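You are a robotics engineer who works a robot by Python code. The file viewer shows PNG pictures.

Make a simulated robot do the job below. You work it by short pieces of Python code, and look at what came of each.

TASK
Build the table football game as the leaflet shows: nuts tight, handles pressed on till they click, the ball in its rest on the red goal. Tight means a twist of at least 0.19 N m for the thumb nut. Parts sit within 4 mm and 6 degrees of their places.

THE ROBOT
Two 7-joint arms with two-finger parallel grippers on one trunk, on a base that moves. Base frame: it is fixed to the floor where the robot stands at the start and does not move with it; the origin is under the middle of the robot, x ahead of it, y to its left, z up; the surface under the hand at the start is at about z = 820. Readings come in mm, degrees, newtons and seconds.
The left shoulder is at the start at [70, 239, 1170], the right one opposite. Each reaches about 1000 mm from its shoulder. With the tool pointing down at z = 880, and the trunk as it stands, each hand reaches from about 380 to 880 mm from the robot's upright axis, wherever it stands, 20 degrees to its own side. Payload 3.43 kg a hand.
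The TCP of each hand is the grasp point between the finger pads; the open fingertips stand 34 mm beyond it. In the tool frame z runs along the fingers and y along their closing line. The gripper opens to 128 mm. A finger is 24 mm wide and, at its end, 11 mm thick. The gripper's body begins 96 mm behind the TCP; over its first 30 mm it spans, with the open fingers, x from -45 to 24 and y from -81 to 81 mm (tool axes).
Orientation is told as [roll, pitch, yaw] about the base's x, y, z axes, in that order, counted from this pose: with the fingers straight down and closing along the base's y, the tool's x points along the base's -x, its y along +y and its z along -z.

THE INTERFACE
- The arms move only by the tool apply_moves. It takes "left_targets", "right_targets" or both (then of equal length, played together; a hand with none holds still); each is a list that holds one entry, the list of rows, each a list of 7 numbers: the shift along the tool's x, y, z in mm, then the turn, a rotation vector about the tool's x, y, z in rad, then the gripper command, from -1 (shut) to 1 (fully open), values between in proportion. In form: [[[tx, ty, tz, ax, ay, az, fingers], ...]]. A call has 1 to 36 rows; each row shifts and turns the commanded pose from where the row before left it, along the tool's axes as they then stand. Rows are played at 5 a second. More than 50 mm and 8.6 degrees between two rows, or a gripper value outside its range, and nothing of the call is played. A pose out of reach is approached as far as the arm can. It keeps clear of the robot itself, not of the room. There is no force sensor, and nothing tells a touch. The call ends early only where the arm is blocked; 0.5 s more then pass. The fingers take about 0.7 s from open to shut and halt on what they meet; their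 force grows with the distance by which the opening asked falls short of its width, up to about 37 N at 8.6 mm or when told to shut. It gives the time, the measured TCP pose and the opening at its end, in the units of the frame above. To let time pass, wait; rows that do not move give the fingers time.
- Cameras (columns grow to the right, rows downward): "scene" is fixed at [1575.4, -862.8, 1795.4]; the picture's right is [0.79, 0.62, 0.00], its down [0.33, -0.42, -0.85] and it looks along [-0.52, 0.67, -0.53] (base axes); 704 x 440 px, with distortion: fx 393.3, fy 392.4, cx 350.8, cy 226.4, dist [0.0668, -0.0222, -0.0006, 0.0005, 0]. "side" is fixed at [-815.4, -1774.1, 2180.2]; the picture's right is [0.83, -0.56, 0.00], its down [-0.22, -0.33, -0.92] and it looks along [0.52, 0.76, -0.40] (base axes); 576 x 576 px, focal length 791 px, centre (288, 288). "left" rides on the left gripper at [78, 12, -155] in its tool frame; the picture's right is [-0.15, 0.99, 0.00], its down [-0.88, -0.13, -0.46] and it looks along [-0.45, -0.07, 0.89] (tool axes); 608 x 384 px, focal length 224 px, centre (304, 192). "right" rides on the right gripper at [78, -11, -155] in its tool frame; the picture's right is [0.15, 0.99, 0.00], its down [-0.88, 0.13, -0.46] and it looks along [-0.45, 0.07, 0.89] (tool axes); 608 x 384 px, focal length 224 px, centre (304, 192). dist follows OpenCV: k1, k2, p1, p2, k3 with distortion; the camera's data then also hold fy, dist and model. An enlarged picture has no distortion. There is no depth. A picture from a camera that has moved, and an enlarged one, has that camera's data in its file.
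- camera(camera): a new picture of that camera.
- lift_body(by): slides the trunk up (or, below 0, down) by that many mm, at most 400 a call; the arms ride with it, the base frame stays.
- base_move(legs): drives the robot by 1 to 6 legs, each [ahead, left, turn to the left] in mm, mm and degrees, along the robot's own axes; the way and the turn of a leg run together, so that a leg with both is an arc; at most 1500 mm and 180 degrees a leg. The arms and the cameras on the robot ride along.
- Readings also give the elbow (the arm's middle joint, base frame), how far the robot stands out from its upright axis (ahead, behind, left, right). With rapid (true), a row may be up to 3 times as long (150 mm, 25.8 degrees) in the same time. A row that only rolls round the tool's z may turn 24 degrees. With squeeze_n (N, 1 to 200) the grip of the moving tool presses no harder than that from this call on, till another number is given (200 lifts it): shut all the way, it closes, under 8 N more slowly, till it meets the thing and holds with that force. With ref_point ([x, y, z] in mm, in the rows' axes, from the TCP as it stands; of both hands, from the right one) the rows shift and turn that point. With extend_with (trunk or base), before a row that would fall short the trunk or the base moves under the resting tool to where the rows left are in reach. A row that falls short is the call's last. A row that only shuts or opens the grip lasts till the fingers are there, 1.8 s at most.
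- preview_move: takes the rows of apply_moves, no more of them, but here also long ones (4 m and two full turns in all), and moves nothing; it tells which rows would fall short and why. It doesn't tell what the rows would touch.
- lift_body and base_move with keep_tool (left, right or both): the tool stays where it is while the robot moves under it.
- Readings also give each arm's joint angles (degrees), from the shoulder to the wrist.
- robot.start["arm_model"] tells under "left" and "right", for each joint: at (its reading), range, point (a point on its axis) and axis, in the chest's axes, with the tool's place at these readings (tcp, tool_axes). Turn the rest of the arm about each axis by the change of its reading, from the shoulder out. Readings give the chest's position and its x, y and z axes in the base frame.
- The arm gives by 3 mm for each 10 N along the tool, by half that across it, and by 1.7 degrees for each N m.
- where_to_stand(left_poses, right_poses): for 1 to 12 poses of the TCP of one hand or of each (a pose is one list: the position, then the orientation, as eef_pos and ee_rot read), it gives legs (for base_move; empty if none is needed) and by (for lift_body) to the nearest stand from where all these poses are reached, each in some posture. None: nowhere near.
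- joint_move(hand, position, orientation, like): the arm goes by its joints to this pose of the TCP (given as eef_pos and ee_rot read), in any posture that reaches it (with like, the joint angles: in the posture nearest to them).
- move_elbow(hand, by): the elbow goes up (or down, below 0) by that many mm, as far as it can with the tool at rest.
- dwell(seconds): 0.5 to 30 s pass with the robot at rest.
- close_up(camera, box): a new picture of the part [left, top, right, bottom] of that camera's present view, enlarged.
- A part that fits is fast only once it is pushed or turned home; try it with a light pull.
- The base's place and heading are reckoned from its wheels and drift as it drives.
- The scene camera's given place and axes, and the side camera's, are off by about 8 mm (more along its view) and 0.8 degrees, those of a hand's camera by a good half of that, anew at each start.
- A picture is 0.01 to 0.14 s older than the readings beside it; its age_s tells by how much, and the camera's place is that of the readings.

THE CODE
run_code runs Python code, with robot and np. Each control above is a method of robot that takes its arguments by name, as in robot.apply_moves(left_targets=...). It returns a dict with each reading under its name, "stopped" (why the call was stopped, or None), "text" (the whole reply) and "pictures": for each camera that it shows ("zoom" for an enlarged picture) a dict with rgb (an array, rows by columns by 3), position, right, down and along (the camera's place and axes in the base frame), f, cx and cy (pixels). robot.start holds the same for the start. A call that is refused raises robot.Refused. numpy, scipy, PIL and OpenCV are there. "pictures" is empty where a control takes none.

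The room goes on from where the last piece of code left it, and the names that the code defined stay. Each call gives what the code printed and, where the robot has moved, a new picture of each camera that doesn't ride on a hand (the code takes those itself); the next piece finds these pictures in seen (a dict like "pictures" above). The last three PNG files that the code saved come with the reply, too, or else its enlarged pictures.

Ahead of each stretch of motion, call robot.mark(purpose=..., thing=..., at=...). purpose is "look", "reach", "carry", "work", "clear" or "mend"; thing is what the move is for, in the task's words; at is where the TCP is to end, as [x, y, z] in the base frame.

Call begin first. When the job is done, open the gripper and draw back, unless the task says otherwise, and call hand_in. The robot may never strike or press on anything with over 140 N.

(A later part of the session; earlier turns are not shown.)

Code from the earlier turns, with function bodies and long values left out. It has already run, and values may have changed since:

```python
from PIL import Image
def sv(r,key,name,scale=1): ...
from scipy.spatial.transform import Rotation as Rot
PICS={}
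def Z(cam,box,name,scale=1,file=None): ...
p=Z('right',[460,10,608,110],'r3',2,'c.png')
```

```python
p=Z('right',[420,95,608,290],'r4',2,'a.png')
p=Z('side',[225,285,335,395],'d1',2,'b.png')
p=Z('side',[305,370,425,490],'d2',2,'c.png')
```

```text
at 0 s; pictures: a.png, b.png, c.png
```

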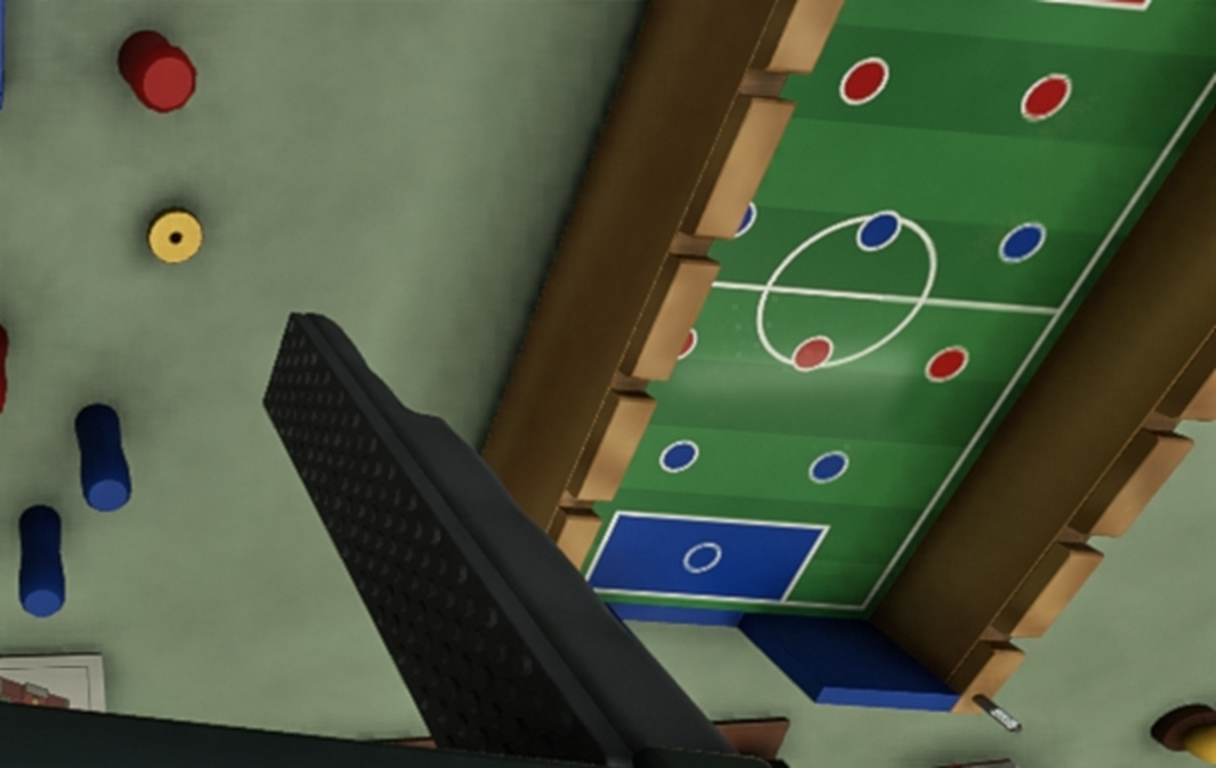

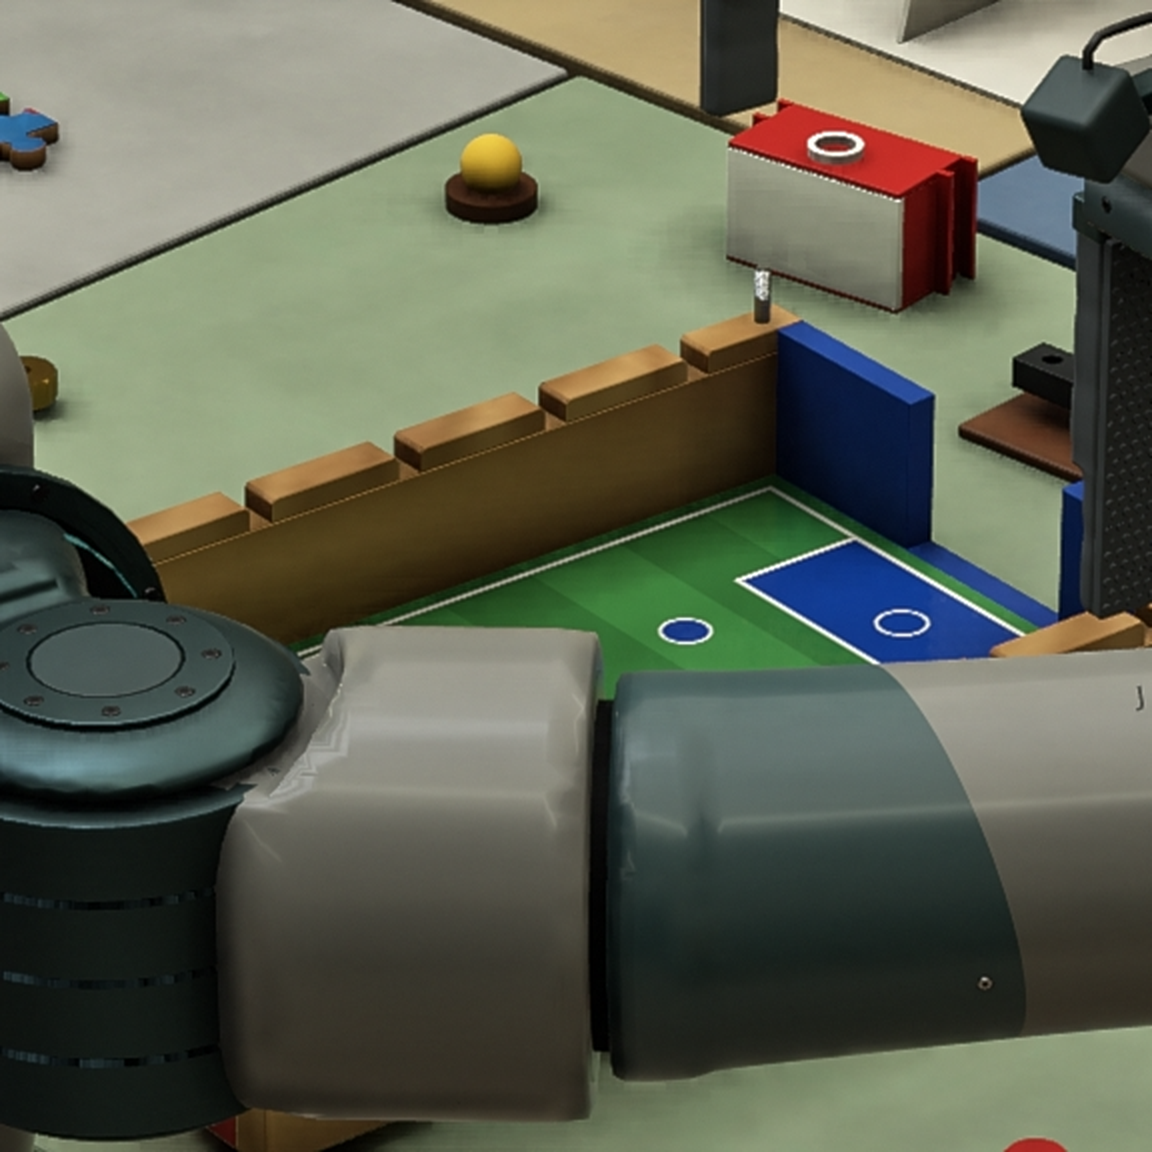

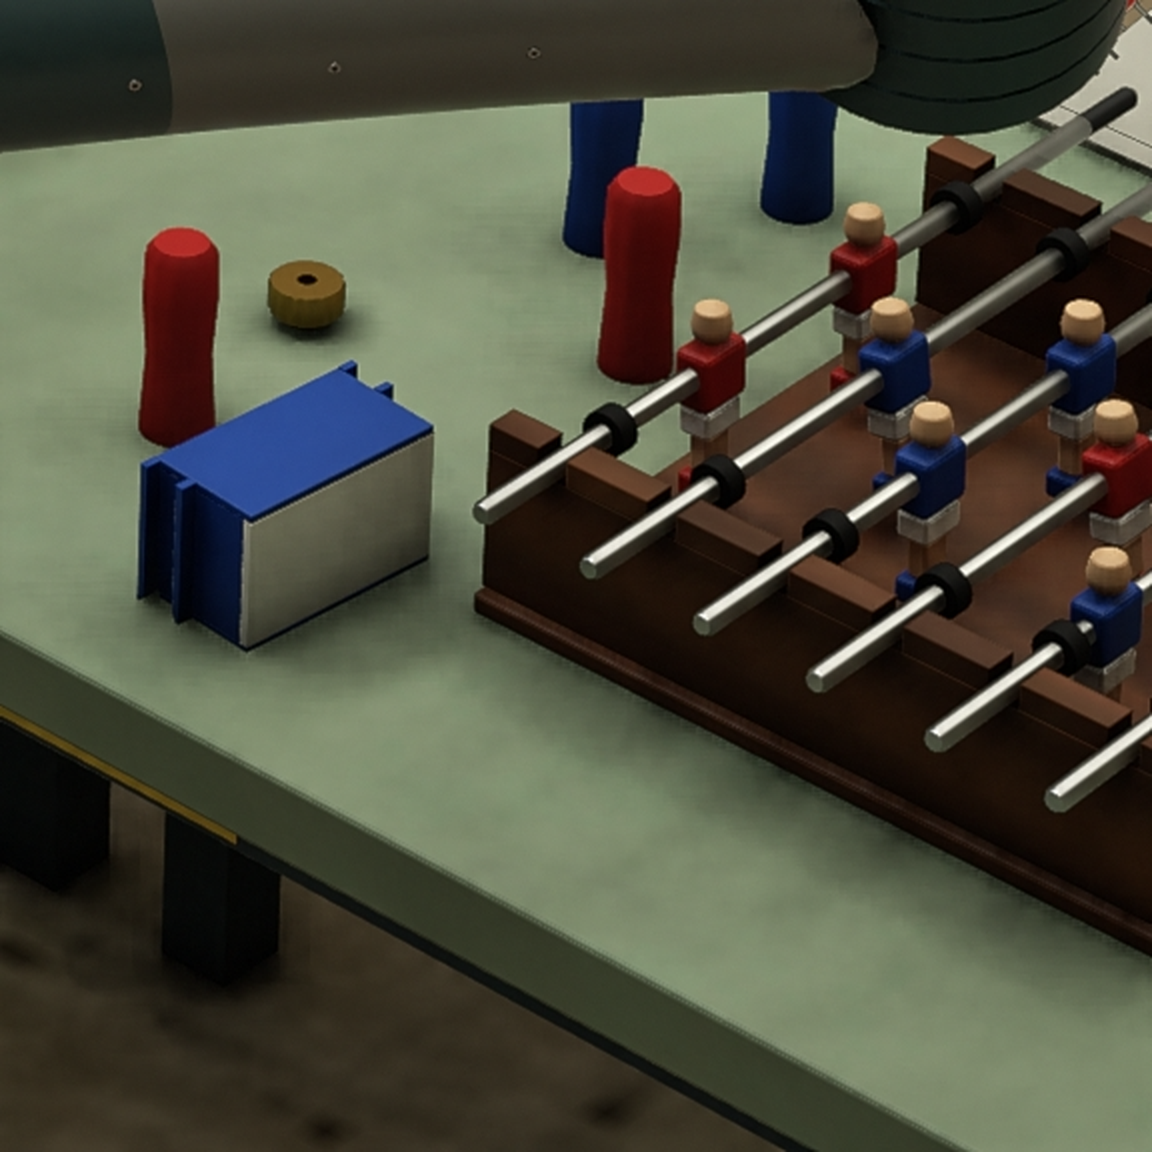

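```python
p=Z('scene',[195,240,300,305],'s5',2,'a.png')
p=Z('scene',[150,280,280,385],'s6',2,'b.png')
p=Z('left',[0,55,200,255],'l3',2,'c.png')
```

```text
at 0 s; pictures: a.png, b.png, c.png
```

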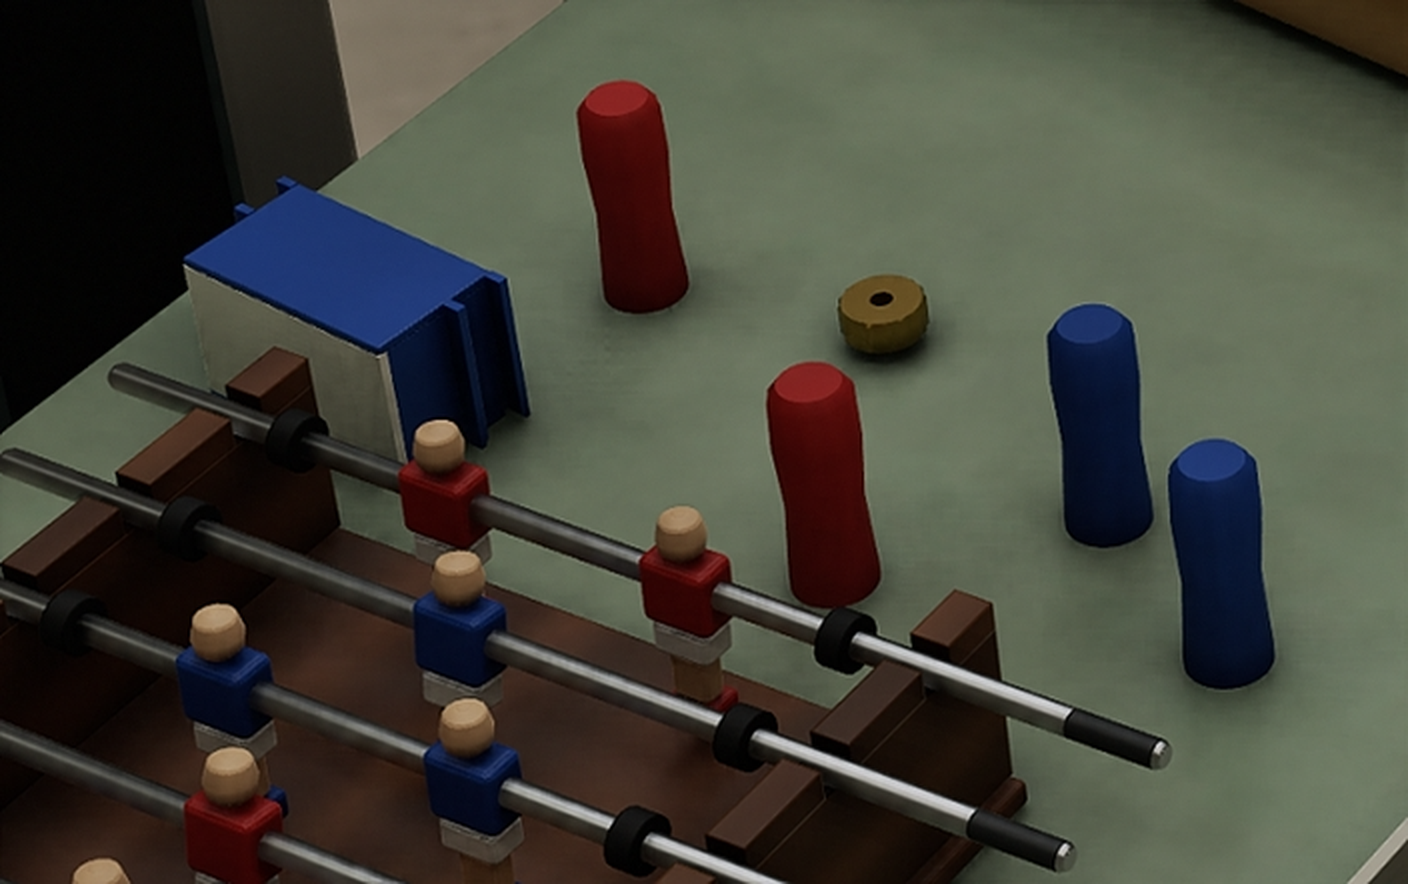

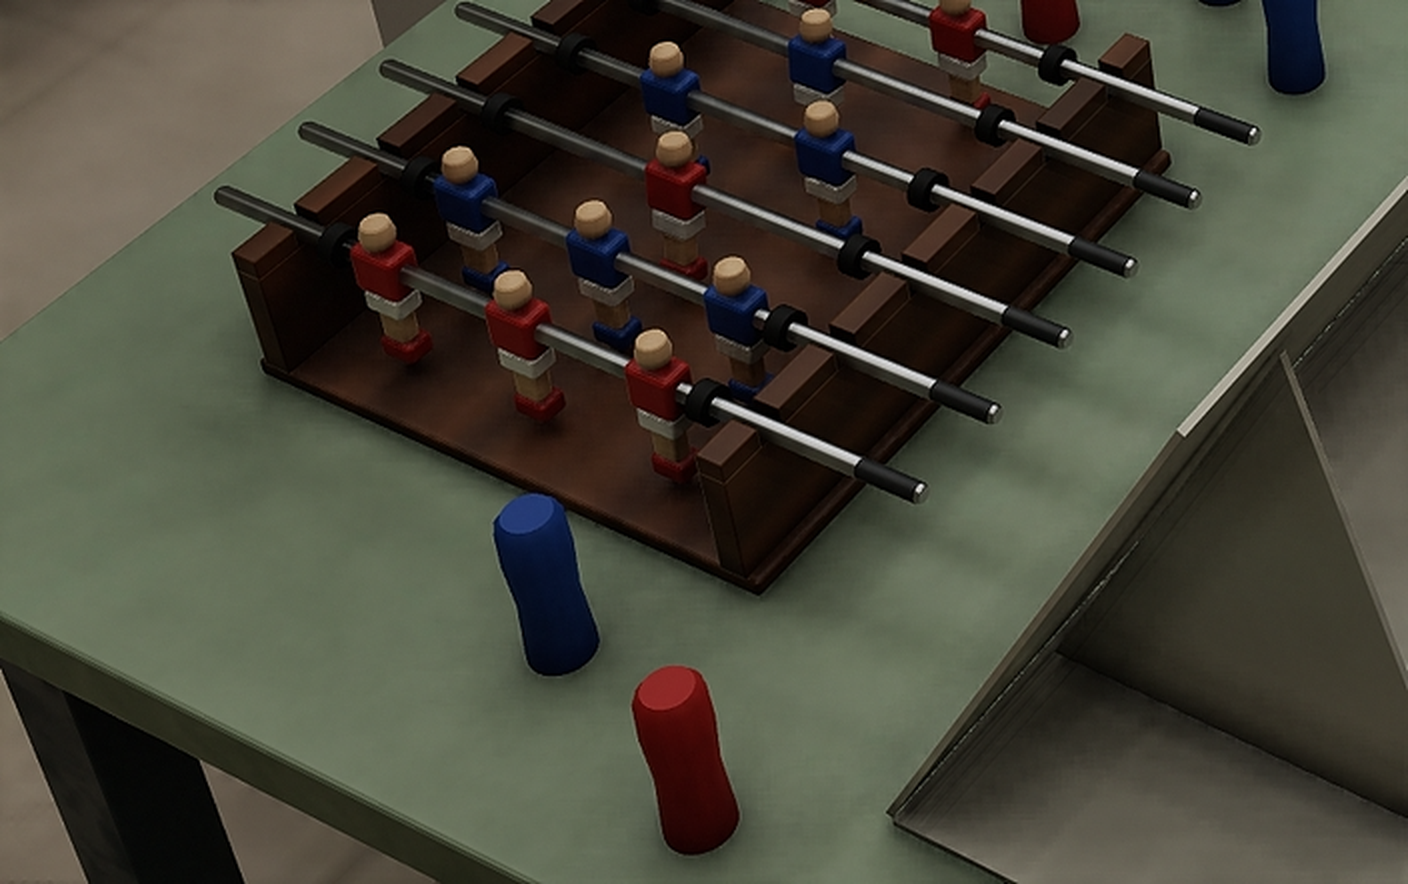

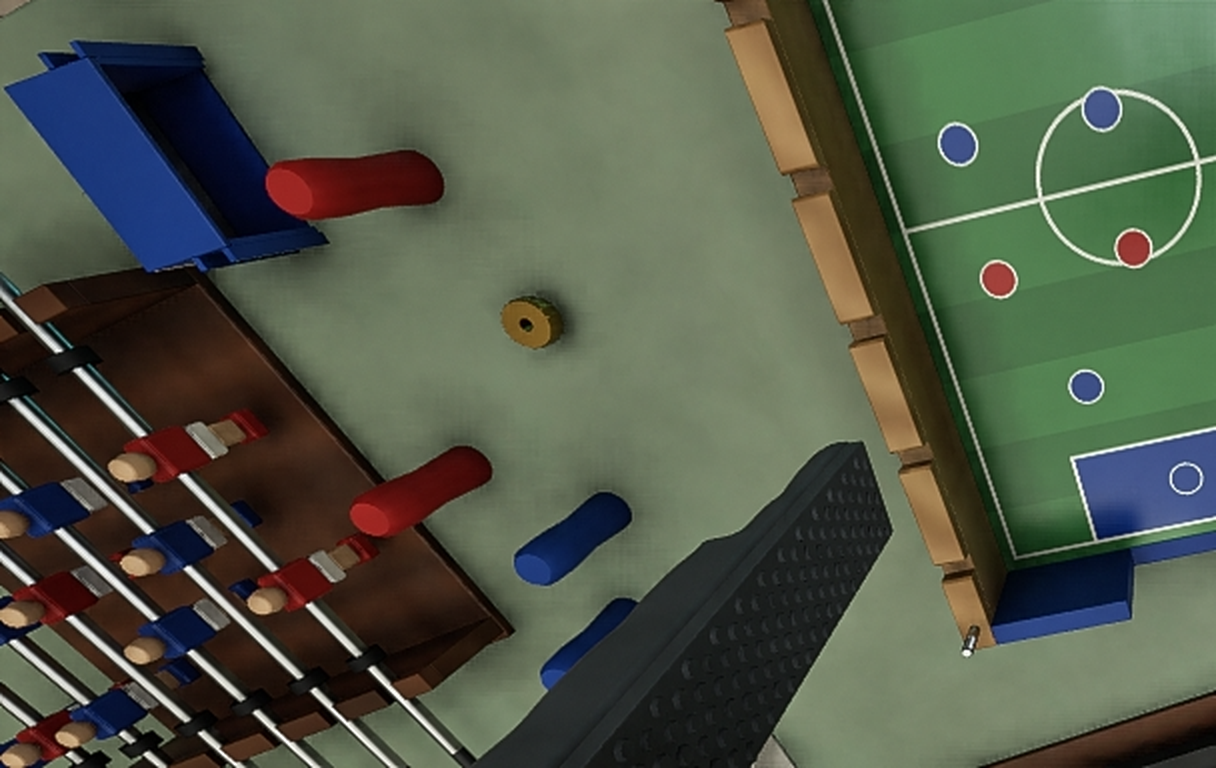

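```python
p=Z('left',[400,0,560,210],'l4',2,'a.png')
p=Z('right',[270,135,390,265],'r5',2,'b.png')
p=Z('scene',[305,180,420,235],'s7',2,'c.png')
```

```text
at 0 s; pictures: a.png, b.png, c.png
```

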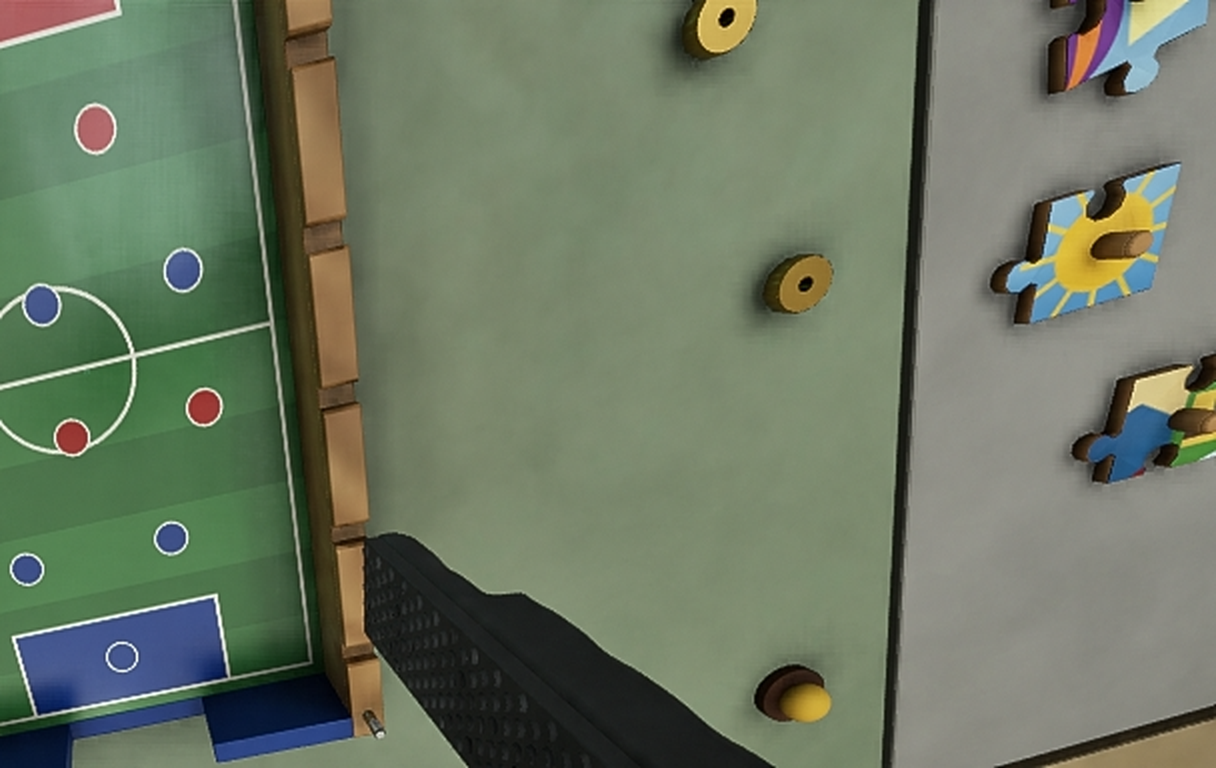

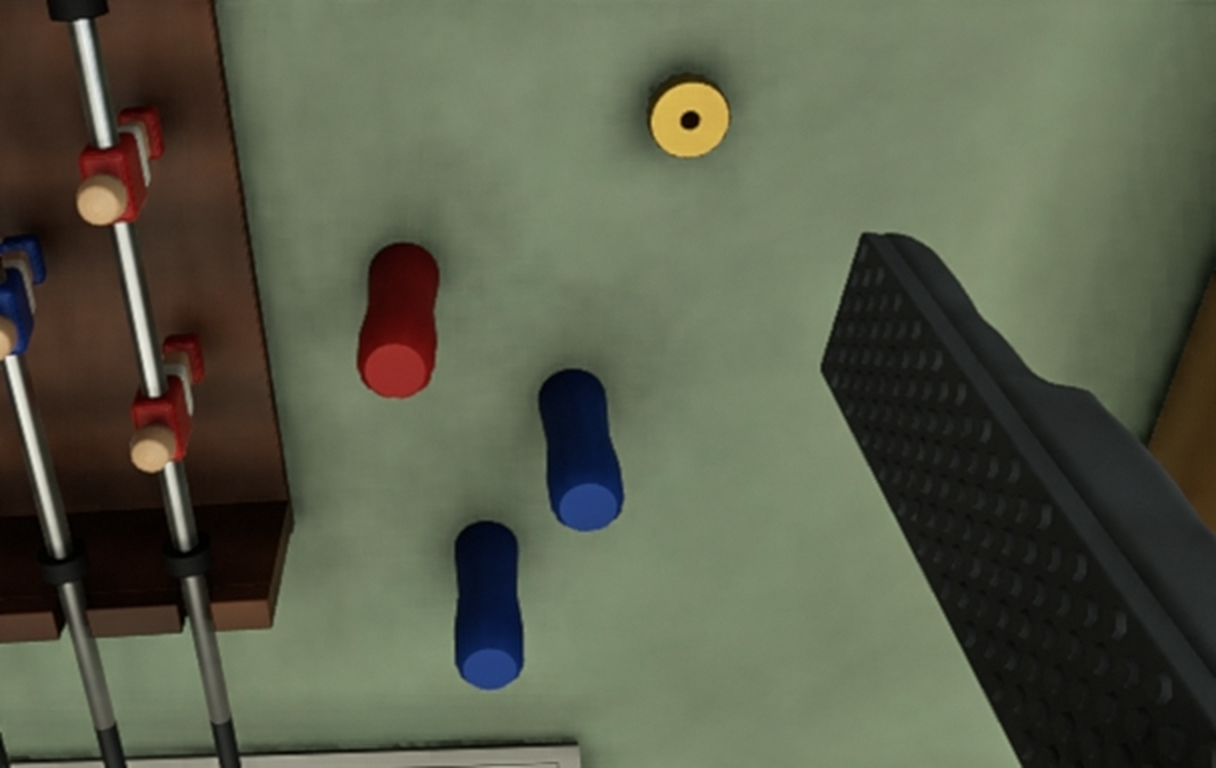

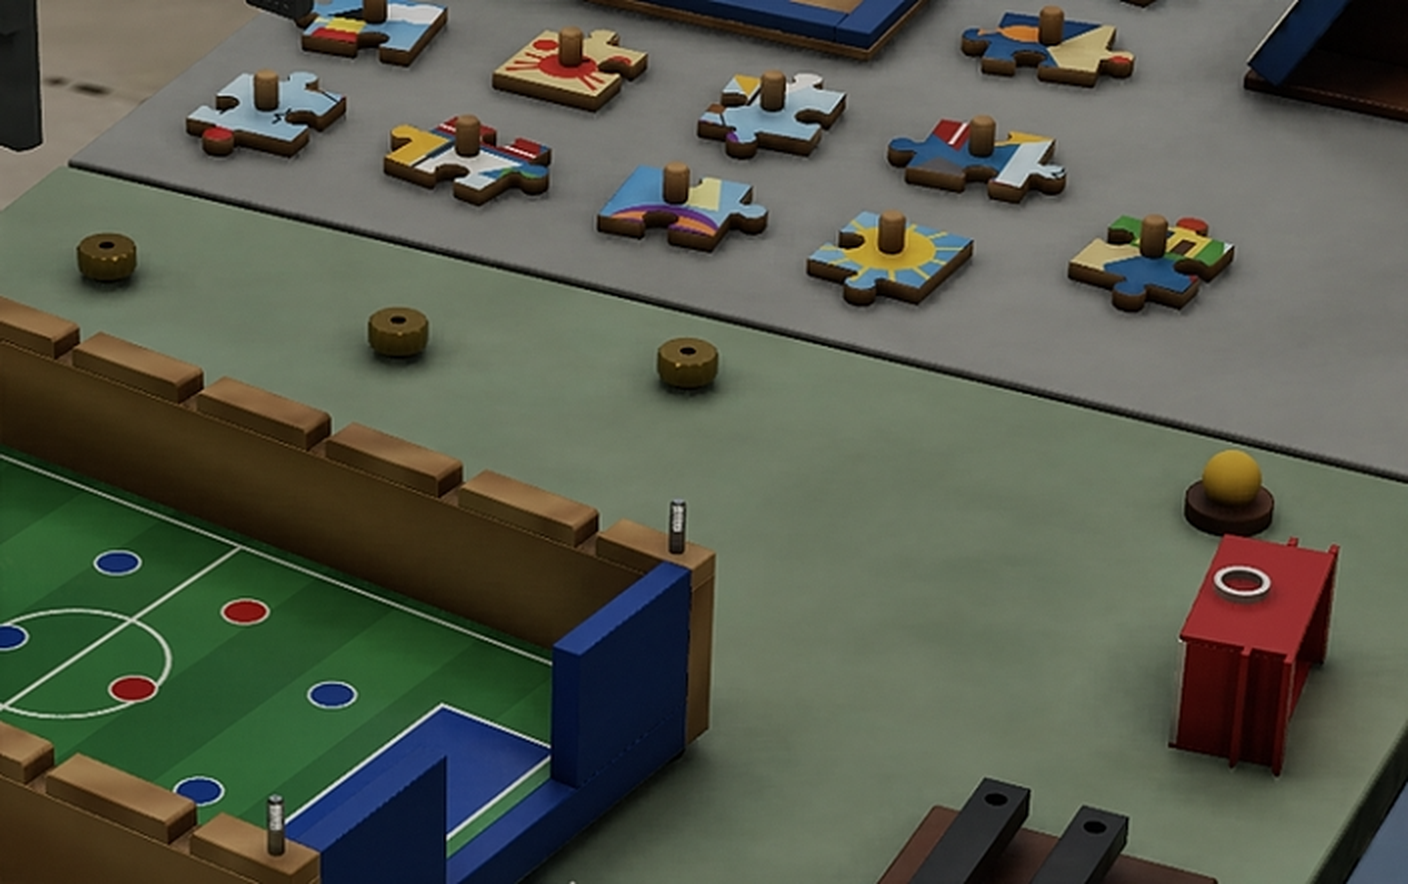

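```python
from scipy.optimize import least_squares
from scipy.sparse import lil_matrix
CAL={c:np.zeros(6) for c in ['left','right','scene','side']}
def campose(p,cal=None,extra=None):
    d=(CAL if cal is None else cal)[p['cam']]
    R=np.array([p['right'],p['down'],p['along']],float).T
    u,_,vt=np.linalg.svd(R); R=u@vt
    C=np.array(p['position'],float)+R@d[:3]
    R=R@Rot.from_rotvec(np.radians(d[3:])).as_matrix()
    return C,R
def proj(p,X,cal=None):
    if isinstance(p,str): p=PICS[p]
    C,R=campose(p,cal); q=(np.asarray(X,float)-C)@R
    return np.stack([p['f']*q[...,0]/q[...,2]+p['cx'],p['f']*q[...,1]/q[...,2]+p['cy']],-1)*p['scale']
def ray(p,uv):
    if isinstance(p,str): p=PICS[p]
    C,R=campose(p); u,v=np.array(uv,float)/p['scale']
    d=R@np.array([(u-p['cx'])/p['f'],(v-p['cy'])/p['f'],1]); return C,d/np.linalg.norm(d)
def onz(p,uv,z):
    C,d=ray(p,uv); return C+d*(z-C[2])/d[2]
def tri(*obs):
    A=np.zeros((3,3));b=np.zeros(3);rs=[]
    for p,uv in obs:
        C,d=ray(p,uv); M=np.eye(3)-np.outer(d,d); A+=M; b+=M@C; rs.append((C,M))
    X=np.linalg.solve(A,b)
    return X,[round(float(np.linalg.norm(M@(X-C))),2) for C,M in rs]
np.set_printoptions(precision=2,suppress=True,linewidth=150)
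OBS=[]
def add(pic,**kw):
    for k,v in kw.items(): OBS.append((pic,k,np.array(v,float)))
add('s2',RK=(668,448),RD_L=(895,455),RD_R=(728,558),B3_L=(1099,477),B3_C=(962,566),R3_L=(1252,536),R3_C=(1117,629),BD_L=(1356,635),BD_R=(1197,750),sRR=(295,356),sRL=(821,67),sBR=(1288,760),nut1=(1087,96))
add('s3',sBR=(555,465),sBL=(1038,108),BD_L=(623,340),R3_L=(519,241),R3_C=(385,333))
add('l2',RD_R=(504,233),RD_L=(737,171),B3_R=(484,450),B3_C=(666,405),B3_L=(854,359),R3_R=(535,621),R3_C=(706,581),R3_L=(882,541),BD_L=(838,715))
add('l1',BD_R=(364,195),BD_L=(664,130),BK=(562,377),sBR=(128,722),sBL=(1098,539))
add('r3',RK=(882,505),sRR=(786,165))
add('r4',RD_R=(864,81),RD_L=(1046,97),B3_C=(878,231),B3_L=(1022,242),R3_C=(812,353),R3_L=(946,364),BD_R=(679,456),BD_L=(828,467),BK=(702,557),sBL=(1017,727),nut0=(175,238))
add('d1',BD_L=(686,631),BK=(902,623),sBL=(762,272),ball=(491,164),ring=(836,144),h1a=(1052,360))
add('d2',nut0=(307,279),hR1=(181,242),hR2=(643,181),bg_bl=(245,517),bg_br=(433,429),e0=(483,514),e1=(588,568),e2=(703,624),e3=(816,682),e4=(934,741),e5=(1056,799))
add('s5',nut0=(881,299),hR1=(619,99),hR2=(811,382),hB1=(1091,324),hB2=(1214,461),bg_bl=(184,260),bg_br=(380,351),t0=(1161,755),t1=(1066,856))
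add('r5',nut0=(690,120),hR2=(396,370),hB1=(587,506),hB2=(489,668))
add('r1',hR1=(875,550),bg_bl=(421,196),bg_br=(432,562))
add('l3',nut0=(526,325),hR1=(290,192),hR2=(371,519),hB1=(534,569),bg_bl=(6,88),bg_br=(148,271))
add('l4',nut2=(727,18),nut3=(806,285),ball=(810,703))
add('s7',nut1=(107,245),nut2=(398,320),nut3=(688,351),ball=(1232,478),ring=(1242,580),h1a=(996,799))
from collections import Counter
def bundle(verbose=True):
    cnt={}
    for p,k,uv in OBS: cnt.setdefault(k,set()).add((PICS[p]['cam'],tuple(np.round(PICS[p]['position']))))
    names=[k for k in cnt if len(cnt[k])>1]
    X0=[tri(*[(p,uv) for p,kk,uv in OBS if kk==k])[0] for k in names]
    cams=list(CAL); ob=[o for o in OBS if o[1] in names]; idx={k:i for i,k in enumerate(names)}
    pitch=[idx[k] for k in names if k[:2] in('RK','RD','B3','R3','BD','BK')]
    def res(x):
        cal={c:x[6*i:6*i+6] for i,c in enumerate(cams)}; X=x[24:].reshape(-1,3); out=[]
        for p,k,uv in ob: out+=list((proj(p,X[idx[k]],cal)-uv)/1.2)
        for c in cams:
            s=(4.5/1.7,0.45/1.7) if c in('left','right') else (8/1.5,0.8/1.7)
            out+=list(cal[c][:3]/s[0])+list(cal[c][3:]/s[1])
        out+=list((X[pitch,2]-X[pitch,2].mean())/0.1)
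        return np.array(out)
    x0=np.concatenate([CAL[c] for c in cams]+X0)
    s=least_squares(res,x0,loss='soft_l1',f_scale=2)
    for i,c in enumerate(cams): CAL[c]=s.x[6*i:6*i+6]
    X=s.x[24:].reshape(-1,3)
    LM={k:X[idx[k]] for k in names}
    r=res(s.x)[:2*len(ob)].reshape(-1,2)*1.2
    if verbose:
        print(CAL,'rms',r.std())
        for (p,k,uv),e in zip(ob,r):
            if np.linalg.norm(e)>2.5: print('bad',p,k,e)
    return LM
LM=bundle()
for k,v in LM.items(): print(k,v)
```

```text
{'left': array([-2.26,  1.29,  2.2 ,  0.15,  0.3 ,  0.35]), 'right': array([ 4.73, -3.42, -0.72,  0.04, -0.14, -0.11]), 'scene': array([-0.11, -3.92, -9.57,  0.14,  0.5 , -1.  ]), 'side': array([ 3.5 , -1.92,  2.23, -0.57, -0.13, -0.42])} rms 0.6399321121613437
bad d2 bg_bl [4.12 0.73]
RK [352.7  221.37 855.78]
RD_L [411.82 265.09 855.78]
RD_R [417.09 185.6  855.79]
B3_L [471.51 297.05 855.78]
B3_C [476.02 229.31 855.78]
R3_L [533.18 301.09 855.78]
R3_C [537.55 233.46 855.76]
BD_L [596.54 277.42 855.79]
BD_R [601.88 198.03 855.77]
sRR [326.06  98.98 933.02]
sBR [703.71 123.89 932.67]
sBL [687.63 364.59 933.05]
BK [661.1  241.91 855.78]
nut0 [530.27 -81.86 842.2 ]
ball [758.78 648.68 845.81]
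ring [833.76 526.06 882.29]
h1a [824.74 376.71 855.7 ]
hR1 [ 455.8  -110.67  896.48]
hR2 [ 603.17 -163.27  896.38]
bg_bl [ 399.21 -223.36  875.51]
bg_br [ 477.01 -214.73  875.46]
hB1 [642.65 -97.15 896.34]
hB2 [ 712.47 -117.43  896.21]
nut2 [411.7  537.66 844.16]
nut3 [522.97 595.47 843.84]
at 0 s; pictures: none, as the robot has not moved
```

```python
def boxframe(LM):
    c=(LM['RK']+LM['BK'])/2; d=LM['BK']-LM['RK']; a=np.arctan2(d[1],d[0]); return c,a
BC,BA=boxframe(LM)
def Rz(a): return Rot.from_euler('z',a).as_matrix()
def tobox(X): 
    q=Rz(BA).T@(np.array(X)-BC); q[2]=X[2]; return q
def frombox(u,v,z): 
    q=BC+Rz(BA)@np.array([u,v,0.]); q[2]=z; return q
print(BC,np.degrees(BA))
for k in ['sRR','sBR','sBL','RD_L','RD_R','B3_L','B3_C','R3_L','BD_R']: print(k,tobox(LM[k]))
for n,o in dict(wi=[('l1',(752,558)),('s3',(889,279)),('d1',(909,404)),('r4',(822,688))],wo=[('l1',(760,597)),('s3',(921,291)),('d1',(934,396)),('r4',(814,702))],
  wo2=[('l1',(453,656)),('s3',(761,413))],ro=[('s2',(463,302)),('r3',(1185,150))],ri=[('s2',(488,312)),('r3',(1138,235))],
  sill=[('l1',(733,497)),('s3',(916,452)),('d1',(931,541))], cornRR=[('r3',(648,93)),('s2',(256,415))],cornRRb=[('r3',(292,183)),('s2',(282,626))]).items():
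    X,e=tri(*o); print(n,tobox(X),e)
zt=911.5
print('slots')
for uv in [(1001,108),(1006,148),(1072,92),(1064,137),(1024,357),(1030,391),(1085,347),(1095,381)]: print(uv,tobox(onz('l1',uv,zt)))
print('goal')
for uv in [(421,196),(616,202),(607,568),(432,562),(530,166),(544,166),(603,169),(617,169),(530,592),(543,592),(594,593),(607,593)]: print(uv,onz('r1',uv,875.5))
print('goal bottom',tri(('s5',(529,414)),('l3',(328,243))), tri(('d2',(138,598)),('l3',(200,47))))
print('red goal')
for o in [[('s1',(727,499)),('d1',(903,196))],[('s1',(792,355)),('d1',(729,143))],[('s1',(711,659)),('d1',(899,311))]]: print(tri(*o))
for uv in [(727,499),(792,355),(884,531),(949,383)]: print(uv,onz('s1',uv,878))
print('rods')
for i,uv in enumerate([(796,79),(694,88),(589,96),(489,104),(387,112),(288,120)]):
    print(i,tri(('r2',uv),('d2',[(483,514),(588,568),(703,624),(816,682),(934,741),(1056,799)][i])))
print(tri(('r2',(923,717)),('s5',(1161,755))))
print('heads',tri(('r2',(843,362)),('s5',(439,445)),('d2',(712,321))),tri(('r2',(874,516)),('s5',(681,532)),('d2',(864,224))),tri(('r2',(775,448)),('s5',(459,577)),('d2',(892,318))))
print('collars',tri(('r2',(827,237)),('s5',(297,440)),('d2',(609,426))),tri(('r2',(896,587)),('s5',(845,639)),('d2',(957,205))))
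for uv in [(825,92),(911,117),(431,645),(533,681)]: print('rail',onz('s4',uv,855.7))
for uv in [(527,514),(667,688)]: print('h',onz('s6',uv,896.3))
print('nut1',onz('s7',(107,245),843.5))
```

```text
[506.9  231.64 855.78] 3.809173133997728
sRR [-189.26 -120.36  933.02]
sBR [ 189.21 -120.59  932.67]
sBL [189.16 120.65 933.05]
RD_L [-92.64  39.69 855.78]
RD_R [-92.66 -39.97 855.79]
B3_L [-30.96  67.62 855.78]
B3_C [-30.97  -0.27 855.78]
R3_L [ 30.84  67.55 855.78]
BD_R [ 92.54 -39.85 855.77]
wi [189.91  40.14 912.34] [0.84, 0.59, 0.31, 1.11]
wo [200.97  40.62 912.14] [0.2, 0.48, 0.14, 0.2]
wo2 [201.1  -40.21 912.13] [0.02, 0.02]
ro [-200.98  -38.99  911.32] [0.33, 0.33]
ri [-189.66  -39.39  911.71] [0.21, 0.21]
sill [201.12  40.21 856.19] [0.29, 0.13, 0.31]
cornRR [-201.07 -128.23  911.83] [0.0, 0.0]
cornRRb [-200.34 -128.61  836.27] [0.17, 0.17]
slots
(1001, 108) [ 87.5  112.26 911.5 ]
(1006, 148) [ 96.88 112.54 911.5 ]
(1072, 92) [ 87.31 127.98 911.5 ]
(1064, 137) [ 97.17 125.49 911.5 ]
(1024, 357) [149.01 112.19 911.5 ]
(1030, 391) [158.26 112.86 911.5 ]
(1085, 347) [149.58 126.61 911.5 ]
(1095, 381) [159.02 128.35 911.5 ]
goal
(421, 196) [ 399.37 -223.54  875.5 ]
(616, 202) [ 394.17 -180.5   875.5 ]
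(607, 568) [ 472.09 -171.65  875.5 ]
(432, 562) [ 477.03 -214.63  875.5 ]
(530, 166) [ 390.15 -200.22  875.5 ]
(544, 166) [ 389.7  -197.16  875.5 ]
(603, 169) [ 388.36 -184.22  875.5 ]
(617, 169) [ 387.9  -181.17  875.5 ]
(530, 592) [ 480.62 -189.85  875.5 ]
(543, 592) [ 480.14 -186.64  875.5 ]
(594, 593) [ 478.51 -174.03  875.5 ]
(607, 593) [ 478.03 -170.83  875.5 ]
goal bottom (array([ 478.06, -171.63,  827.55]), [0.04, 0.04]) (array([ 389.01, -180.9 ,  825.92]), [0.43, 0.43])
red goal
(array([833.48, 482.62, 878.21]), [0.3, 0.3])
(array([806.96, 558.08, 877.53]), [0.21, 0.21])
(array([833.43, 483.19, 829.79]), [0.43, 0.43])
(727, 499) [833.09 483.45 878.  ]
(792, 355) [807.18 557.75 878.  ]
(884, 531) [872.41 495.9  878.  ]
(949, 383) [847.   571.96 878.  ]
rods
0 (array([ 447.53, -275.63,  887.93]), [0.49, 0.49])
1 (array([ 456.39, -315.72,  887.84]), [0.03, 0.03])
2 (array([ 465.73, -357.61,  888.12]), [0.18, 0.18])
3 (array([ 474.76, -398.17,  887.62]), [0.14, 0.14])
4 (array([ 483.89, -439.57,  887.7 ]), [0.1, 0.1])
5 (array([ 493.36, -480.41,  887.86]), [0.56, 0.56])
(array([ 780.84, -201.57,  889.42]), [0.5, 0.5])
heads (array([ 558.14, -250.24,  904.85]), [0.39, 0.31, 0.43]) (array([ 636.02, -233.05,  905.09]), [0.35, 0.28, 0.34]) (array([ 606.05, -280.41,  904.84]), [0.32, 0.17, 0.31])
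collars (array([ 508.38, -261.84,  889.4 ]), [0.55, 0.52, 0.68]) (array([ 686.98, -222.65,  890.31]), [1.7, 1.06, 0.96])
rail [824.33 377.04 855.7 ]
rail [861.44 384.02 855.7 ]
rail [911.45   6.72 855.7 ]
rail [949.18  14.09 855.7 ]
h [ 733.59 -502.01  896.3 ]
h [ 834.12 -516.08  896.3 ]
nut1 [268.58 510.95 843.5 ]
at 0 s; pictures: none, as the robot has not moved
```

```python
p=Z('scene',[90,220,440,440],'s8',2,'a.png')
p=Z('side',[90,270,576,576],'d3',2,'b.png')
p=Z('scene',[195,95,350,225],'s9',2,'c.png')
R0M=np.diag([-1.,1,-1])
def Rof(rpy): return Rot.from_euler('xyz',rpy,degrees=True).as_matrix()@R0M
def rpyof(R): return Rot.from_matrix(R@R0M).as_euler('xyz',degrees=True)
ST=dict(robot.start)
def pose(h,st=None):
    st=st or ST
    return np.array(st[h+'_eef_pos'],float),Rof(st[h+'_ee_rot'])
P,R=pose('right')
for x in (12,-12): print('r',proj('r5',P+R@np.array([x,63.85,34])))
P,R=pose('left')
for x in (12,-12): print('l',proj('l3',P+R@np.array([x,-64,34])))
```

```text
r [845.2  238.95]
r [803.5 374.9]
l [891.1  445.91]
l [919.63 535.37]
at 0 s; pictures: a.png, b.png, c.png
```

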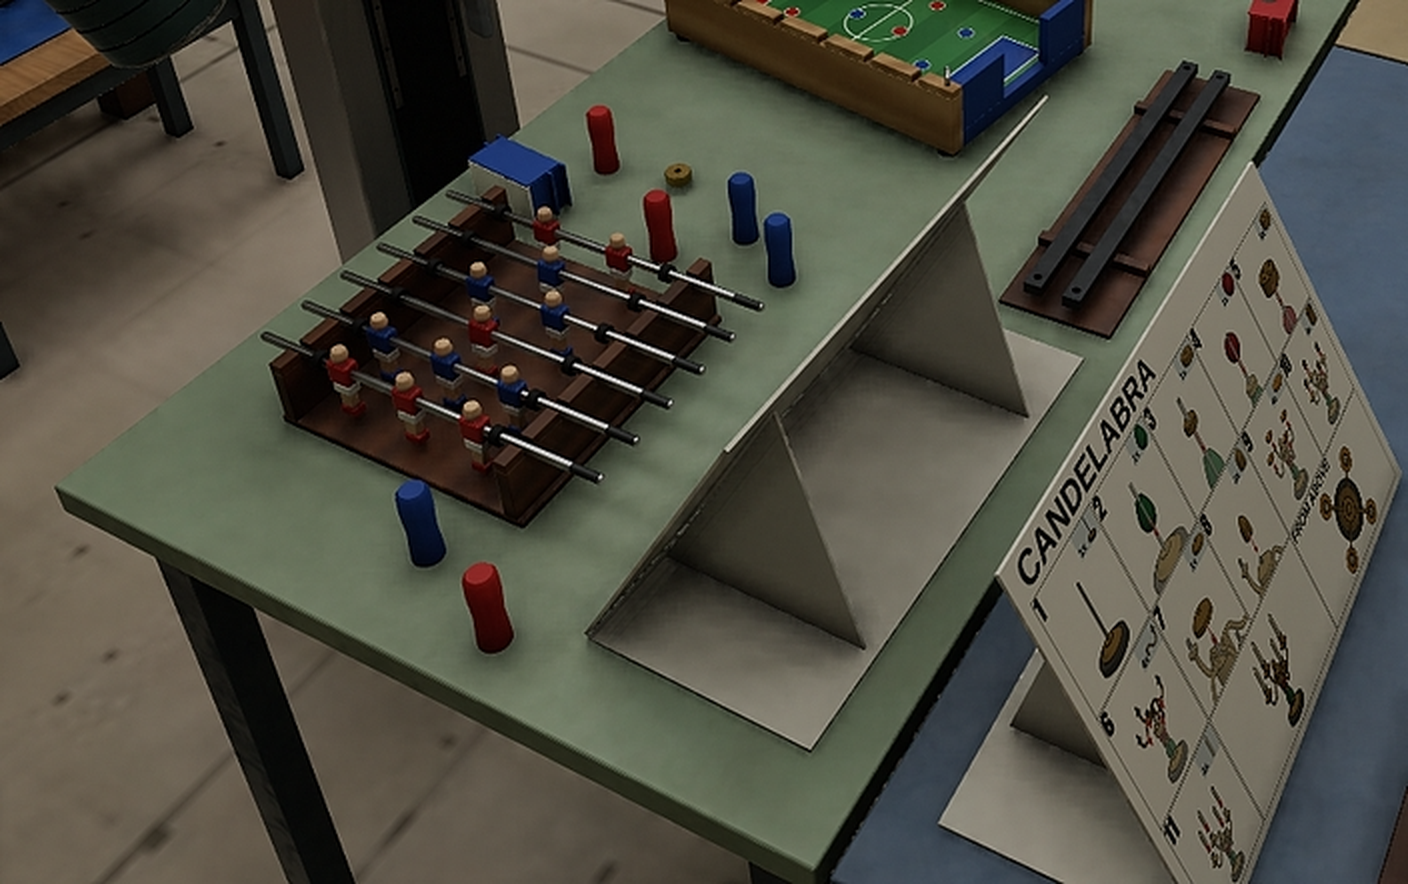

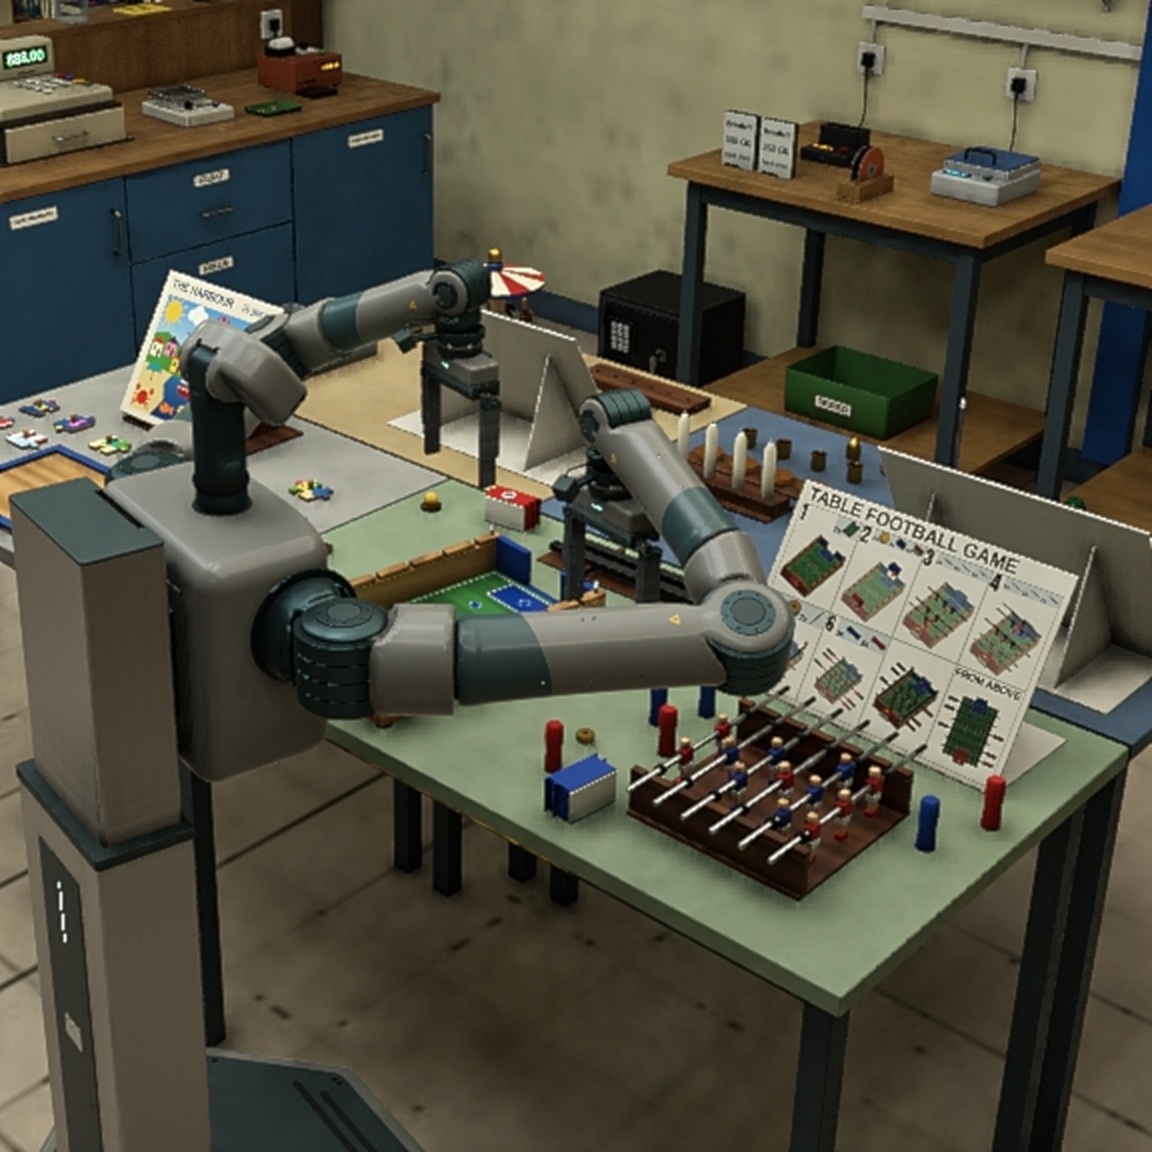

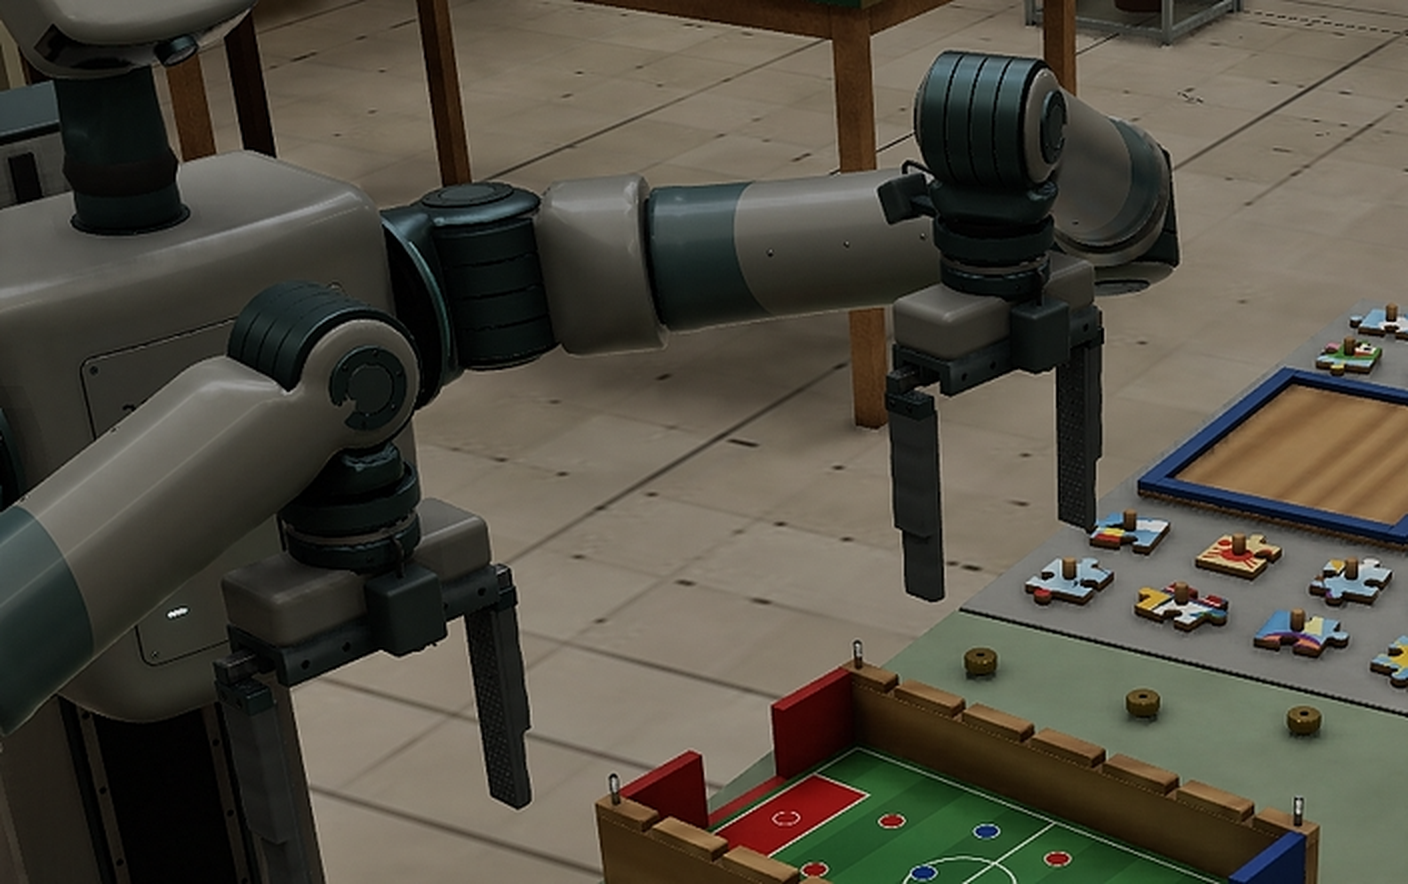

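```python
p=Z('right',[195,125,400,255],'rf',2,'a.png')
p=Z('left',[195,115,400,245],'lf',2,'b.png')
print(tri(('s8',(1047,97)),('d3',(807,480))),tri(('s8',(727,451)),('d3',(1078,575))),tri(('s8',(586,633)),('d3',(1000,795))))
print(tri(('s8',(56,488)),('d3',(838,1000))),tri(('s8',(817,868)),('d3',(1128,745))))
print(onz('s9',(960,611),827),onz('s1',(1240,328),827))
print(tri(('s6',(527,514)),('d3',(930,800))),tri(('s6',(667,688)),('d3',(996,780))))
```

```text
(array([ 950.15,  -36.91, 1091.39]), [1.0, 1.0]) (array([1032.16, -447.11, 1092.32]), [1.36, 1.36]) (array([ 888.82, -480.27,  835.8 ]), [3.66, 3.66])
(array([ 449.17, -644.64,  820.98]), [0.24, 0.24]) (array([1131.23, -493.05,  829.22]), [0.38, 0.38])
[179.97 581.23 827.  ] [854.61 731.66 827.  ]
(array([ 732.96, -501.97,  895.38]), [0.32, 0.32]) (array([ 833.71, -516.25,  895.4 ]), [0.51, 0.51])
at 0 s; pictures: a.png, b.png
```

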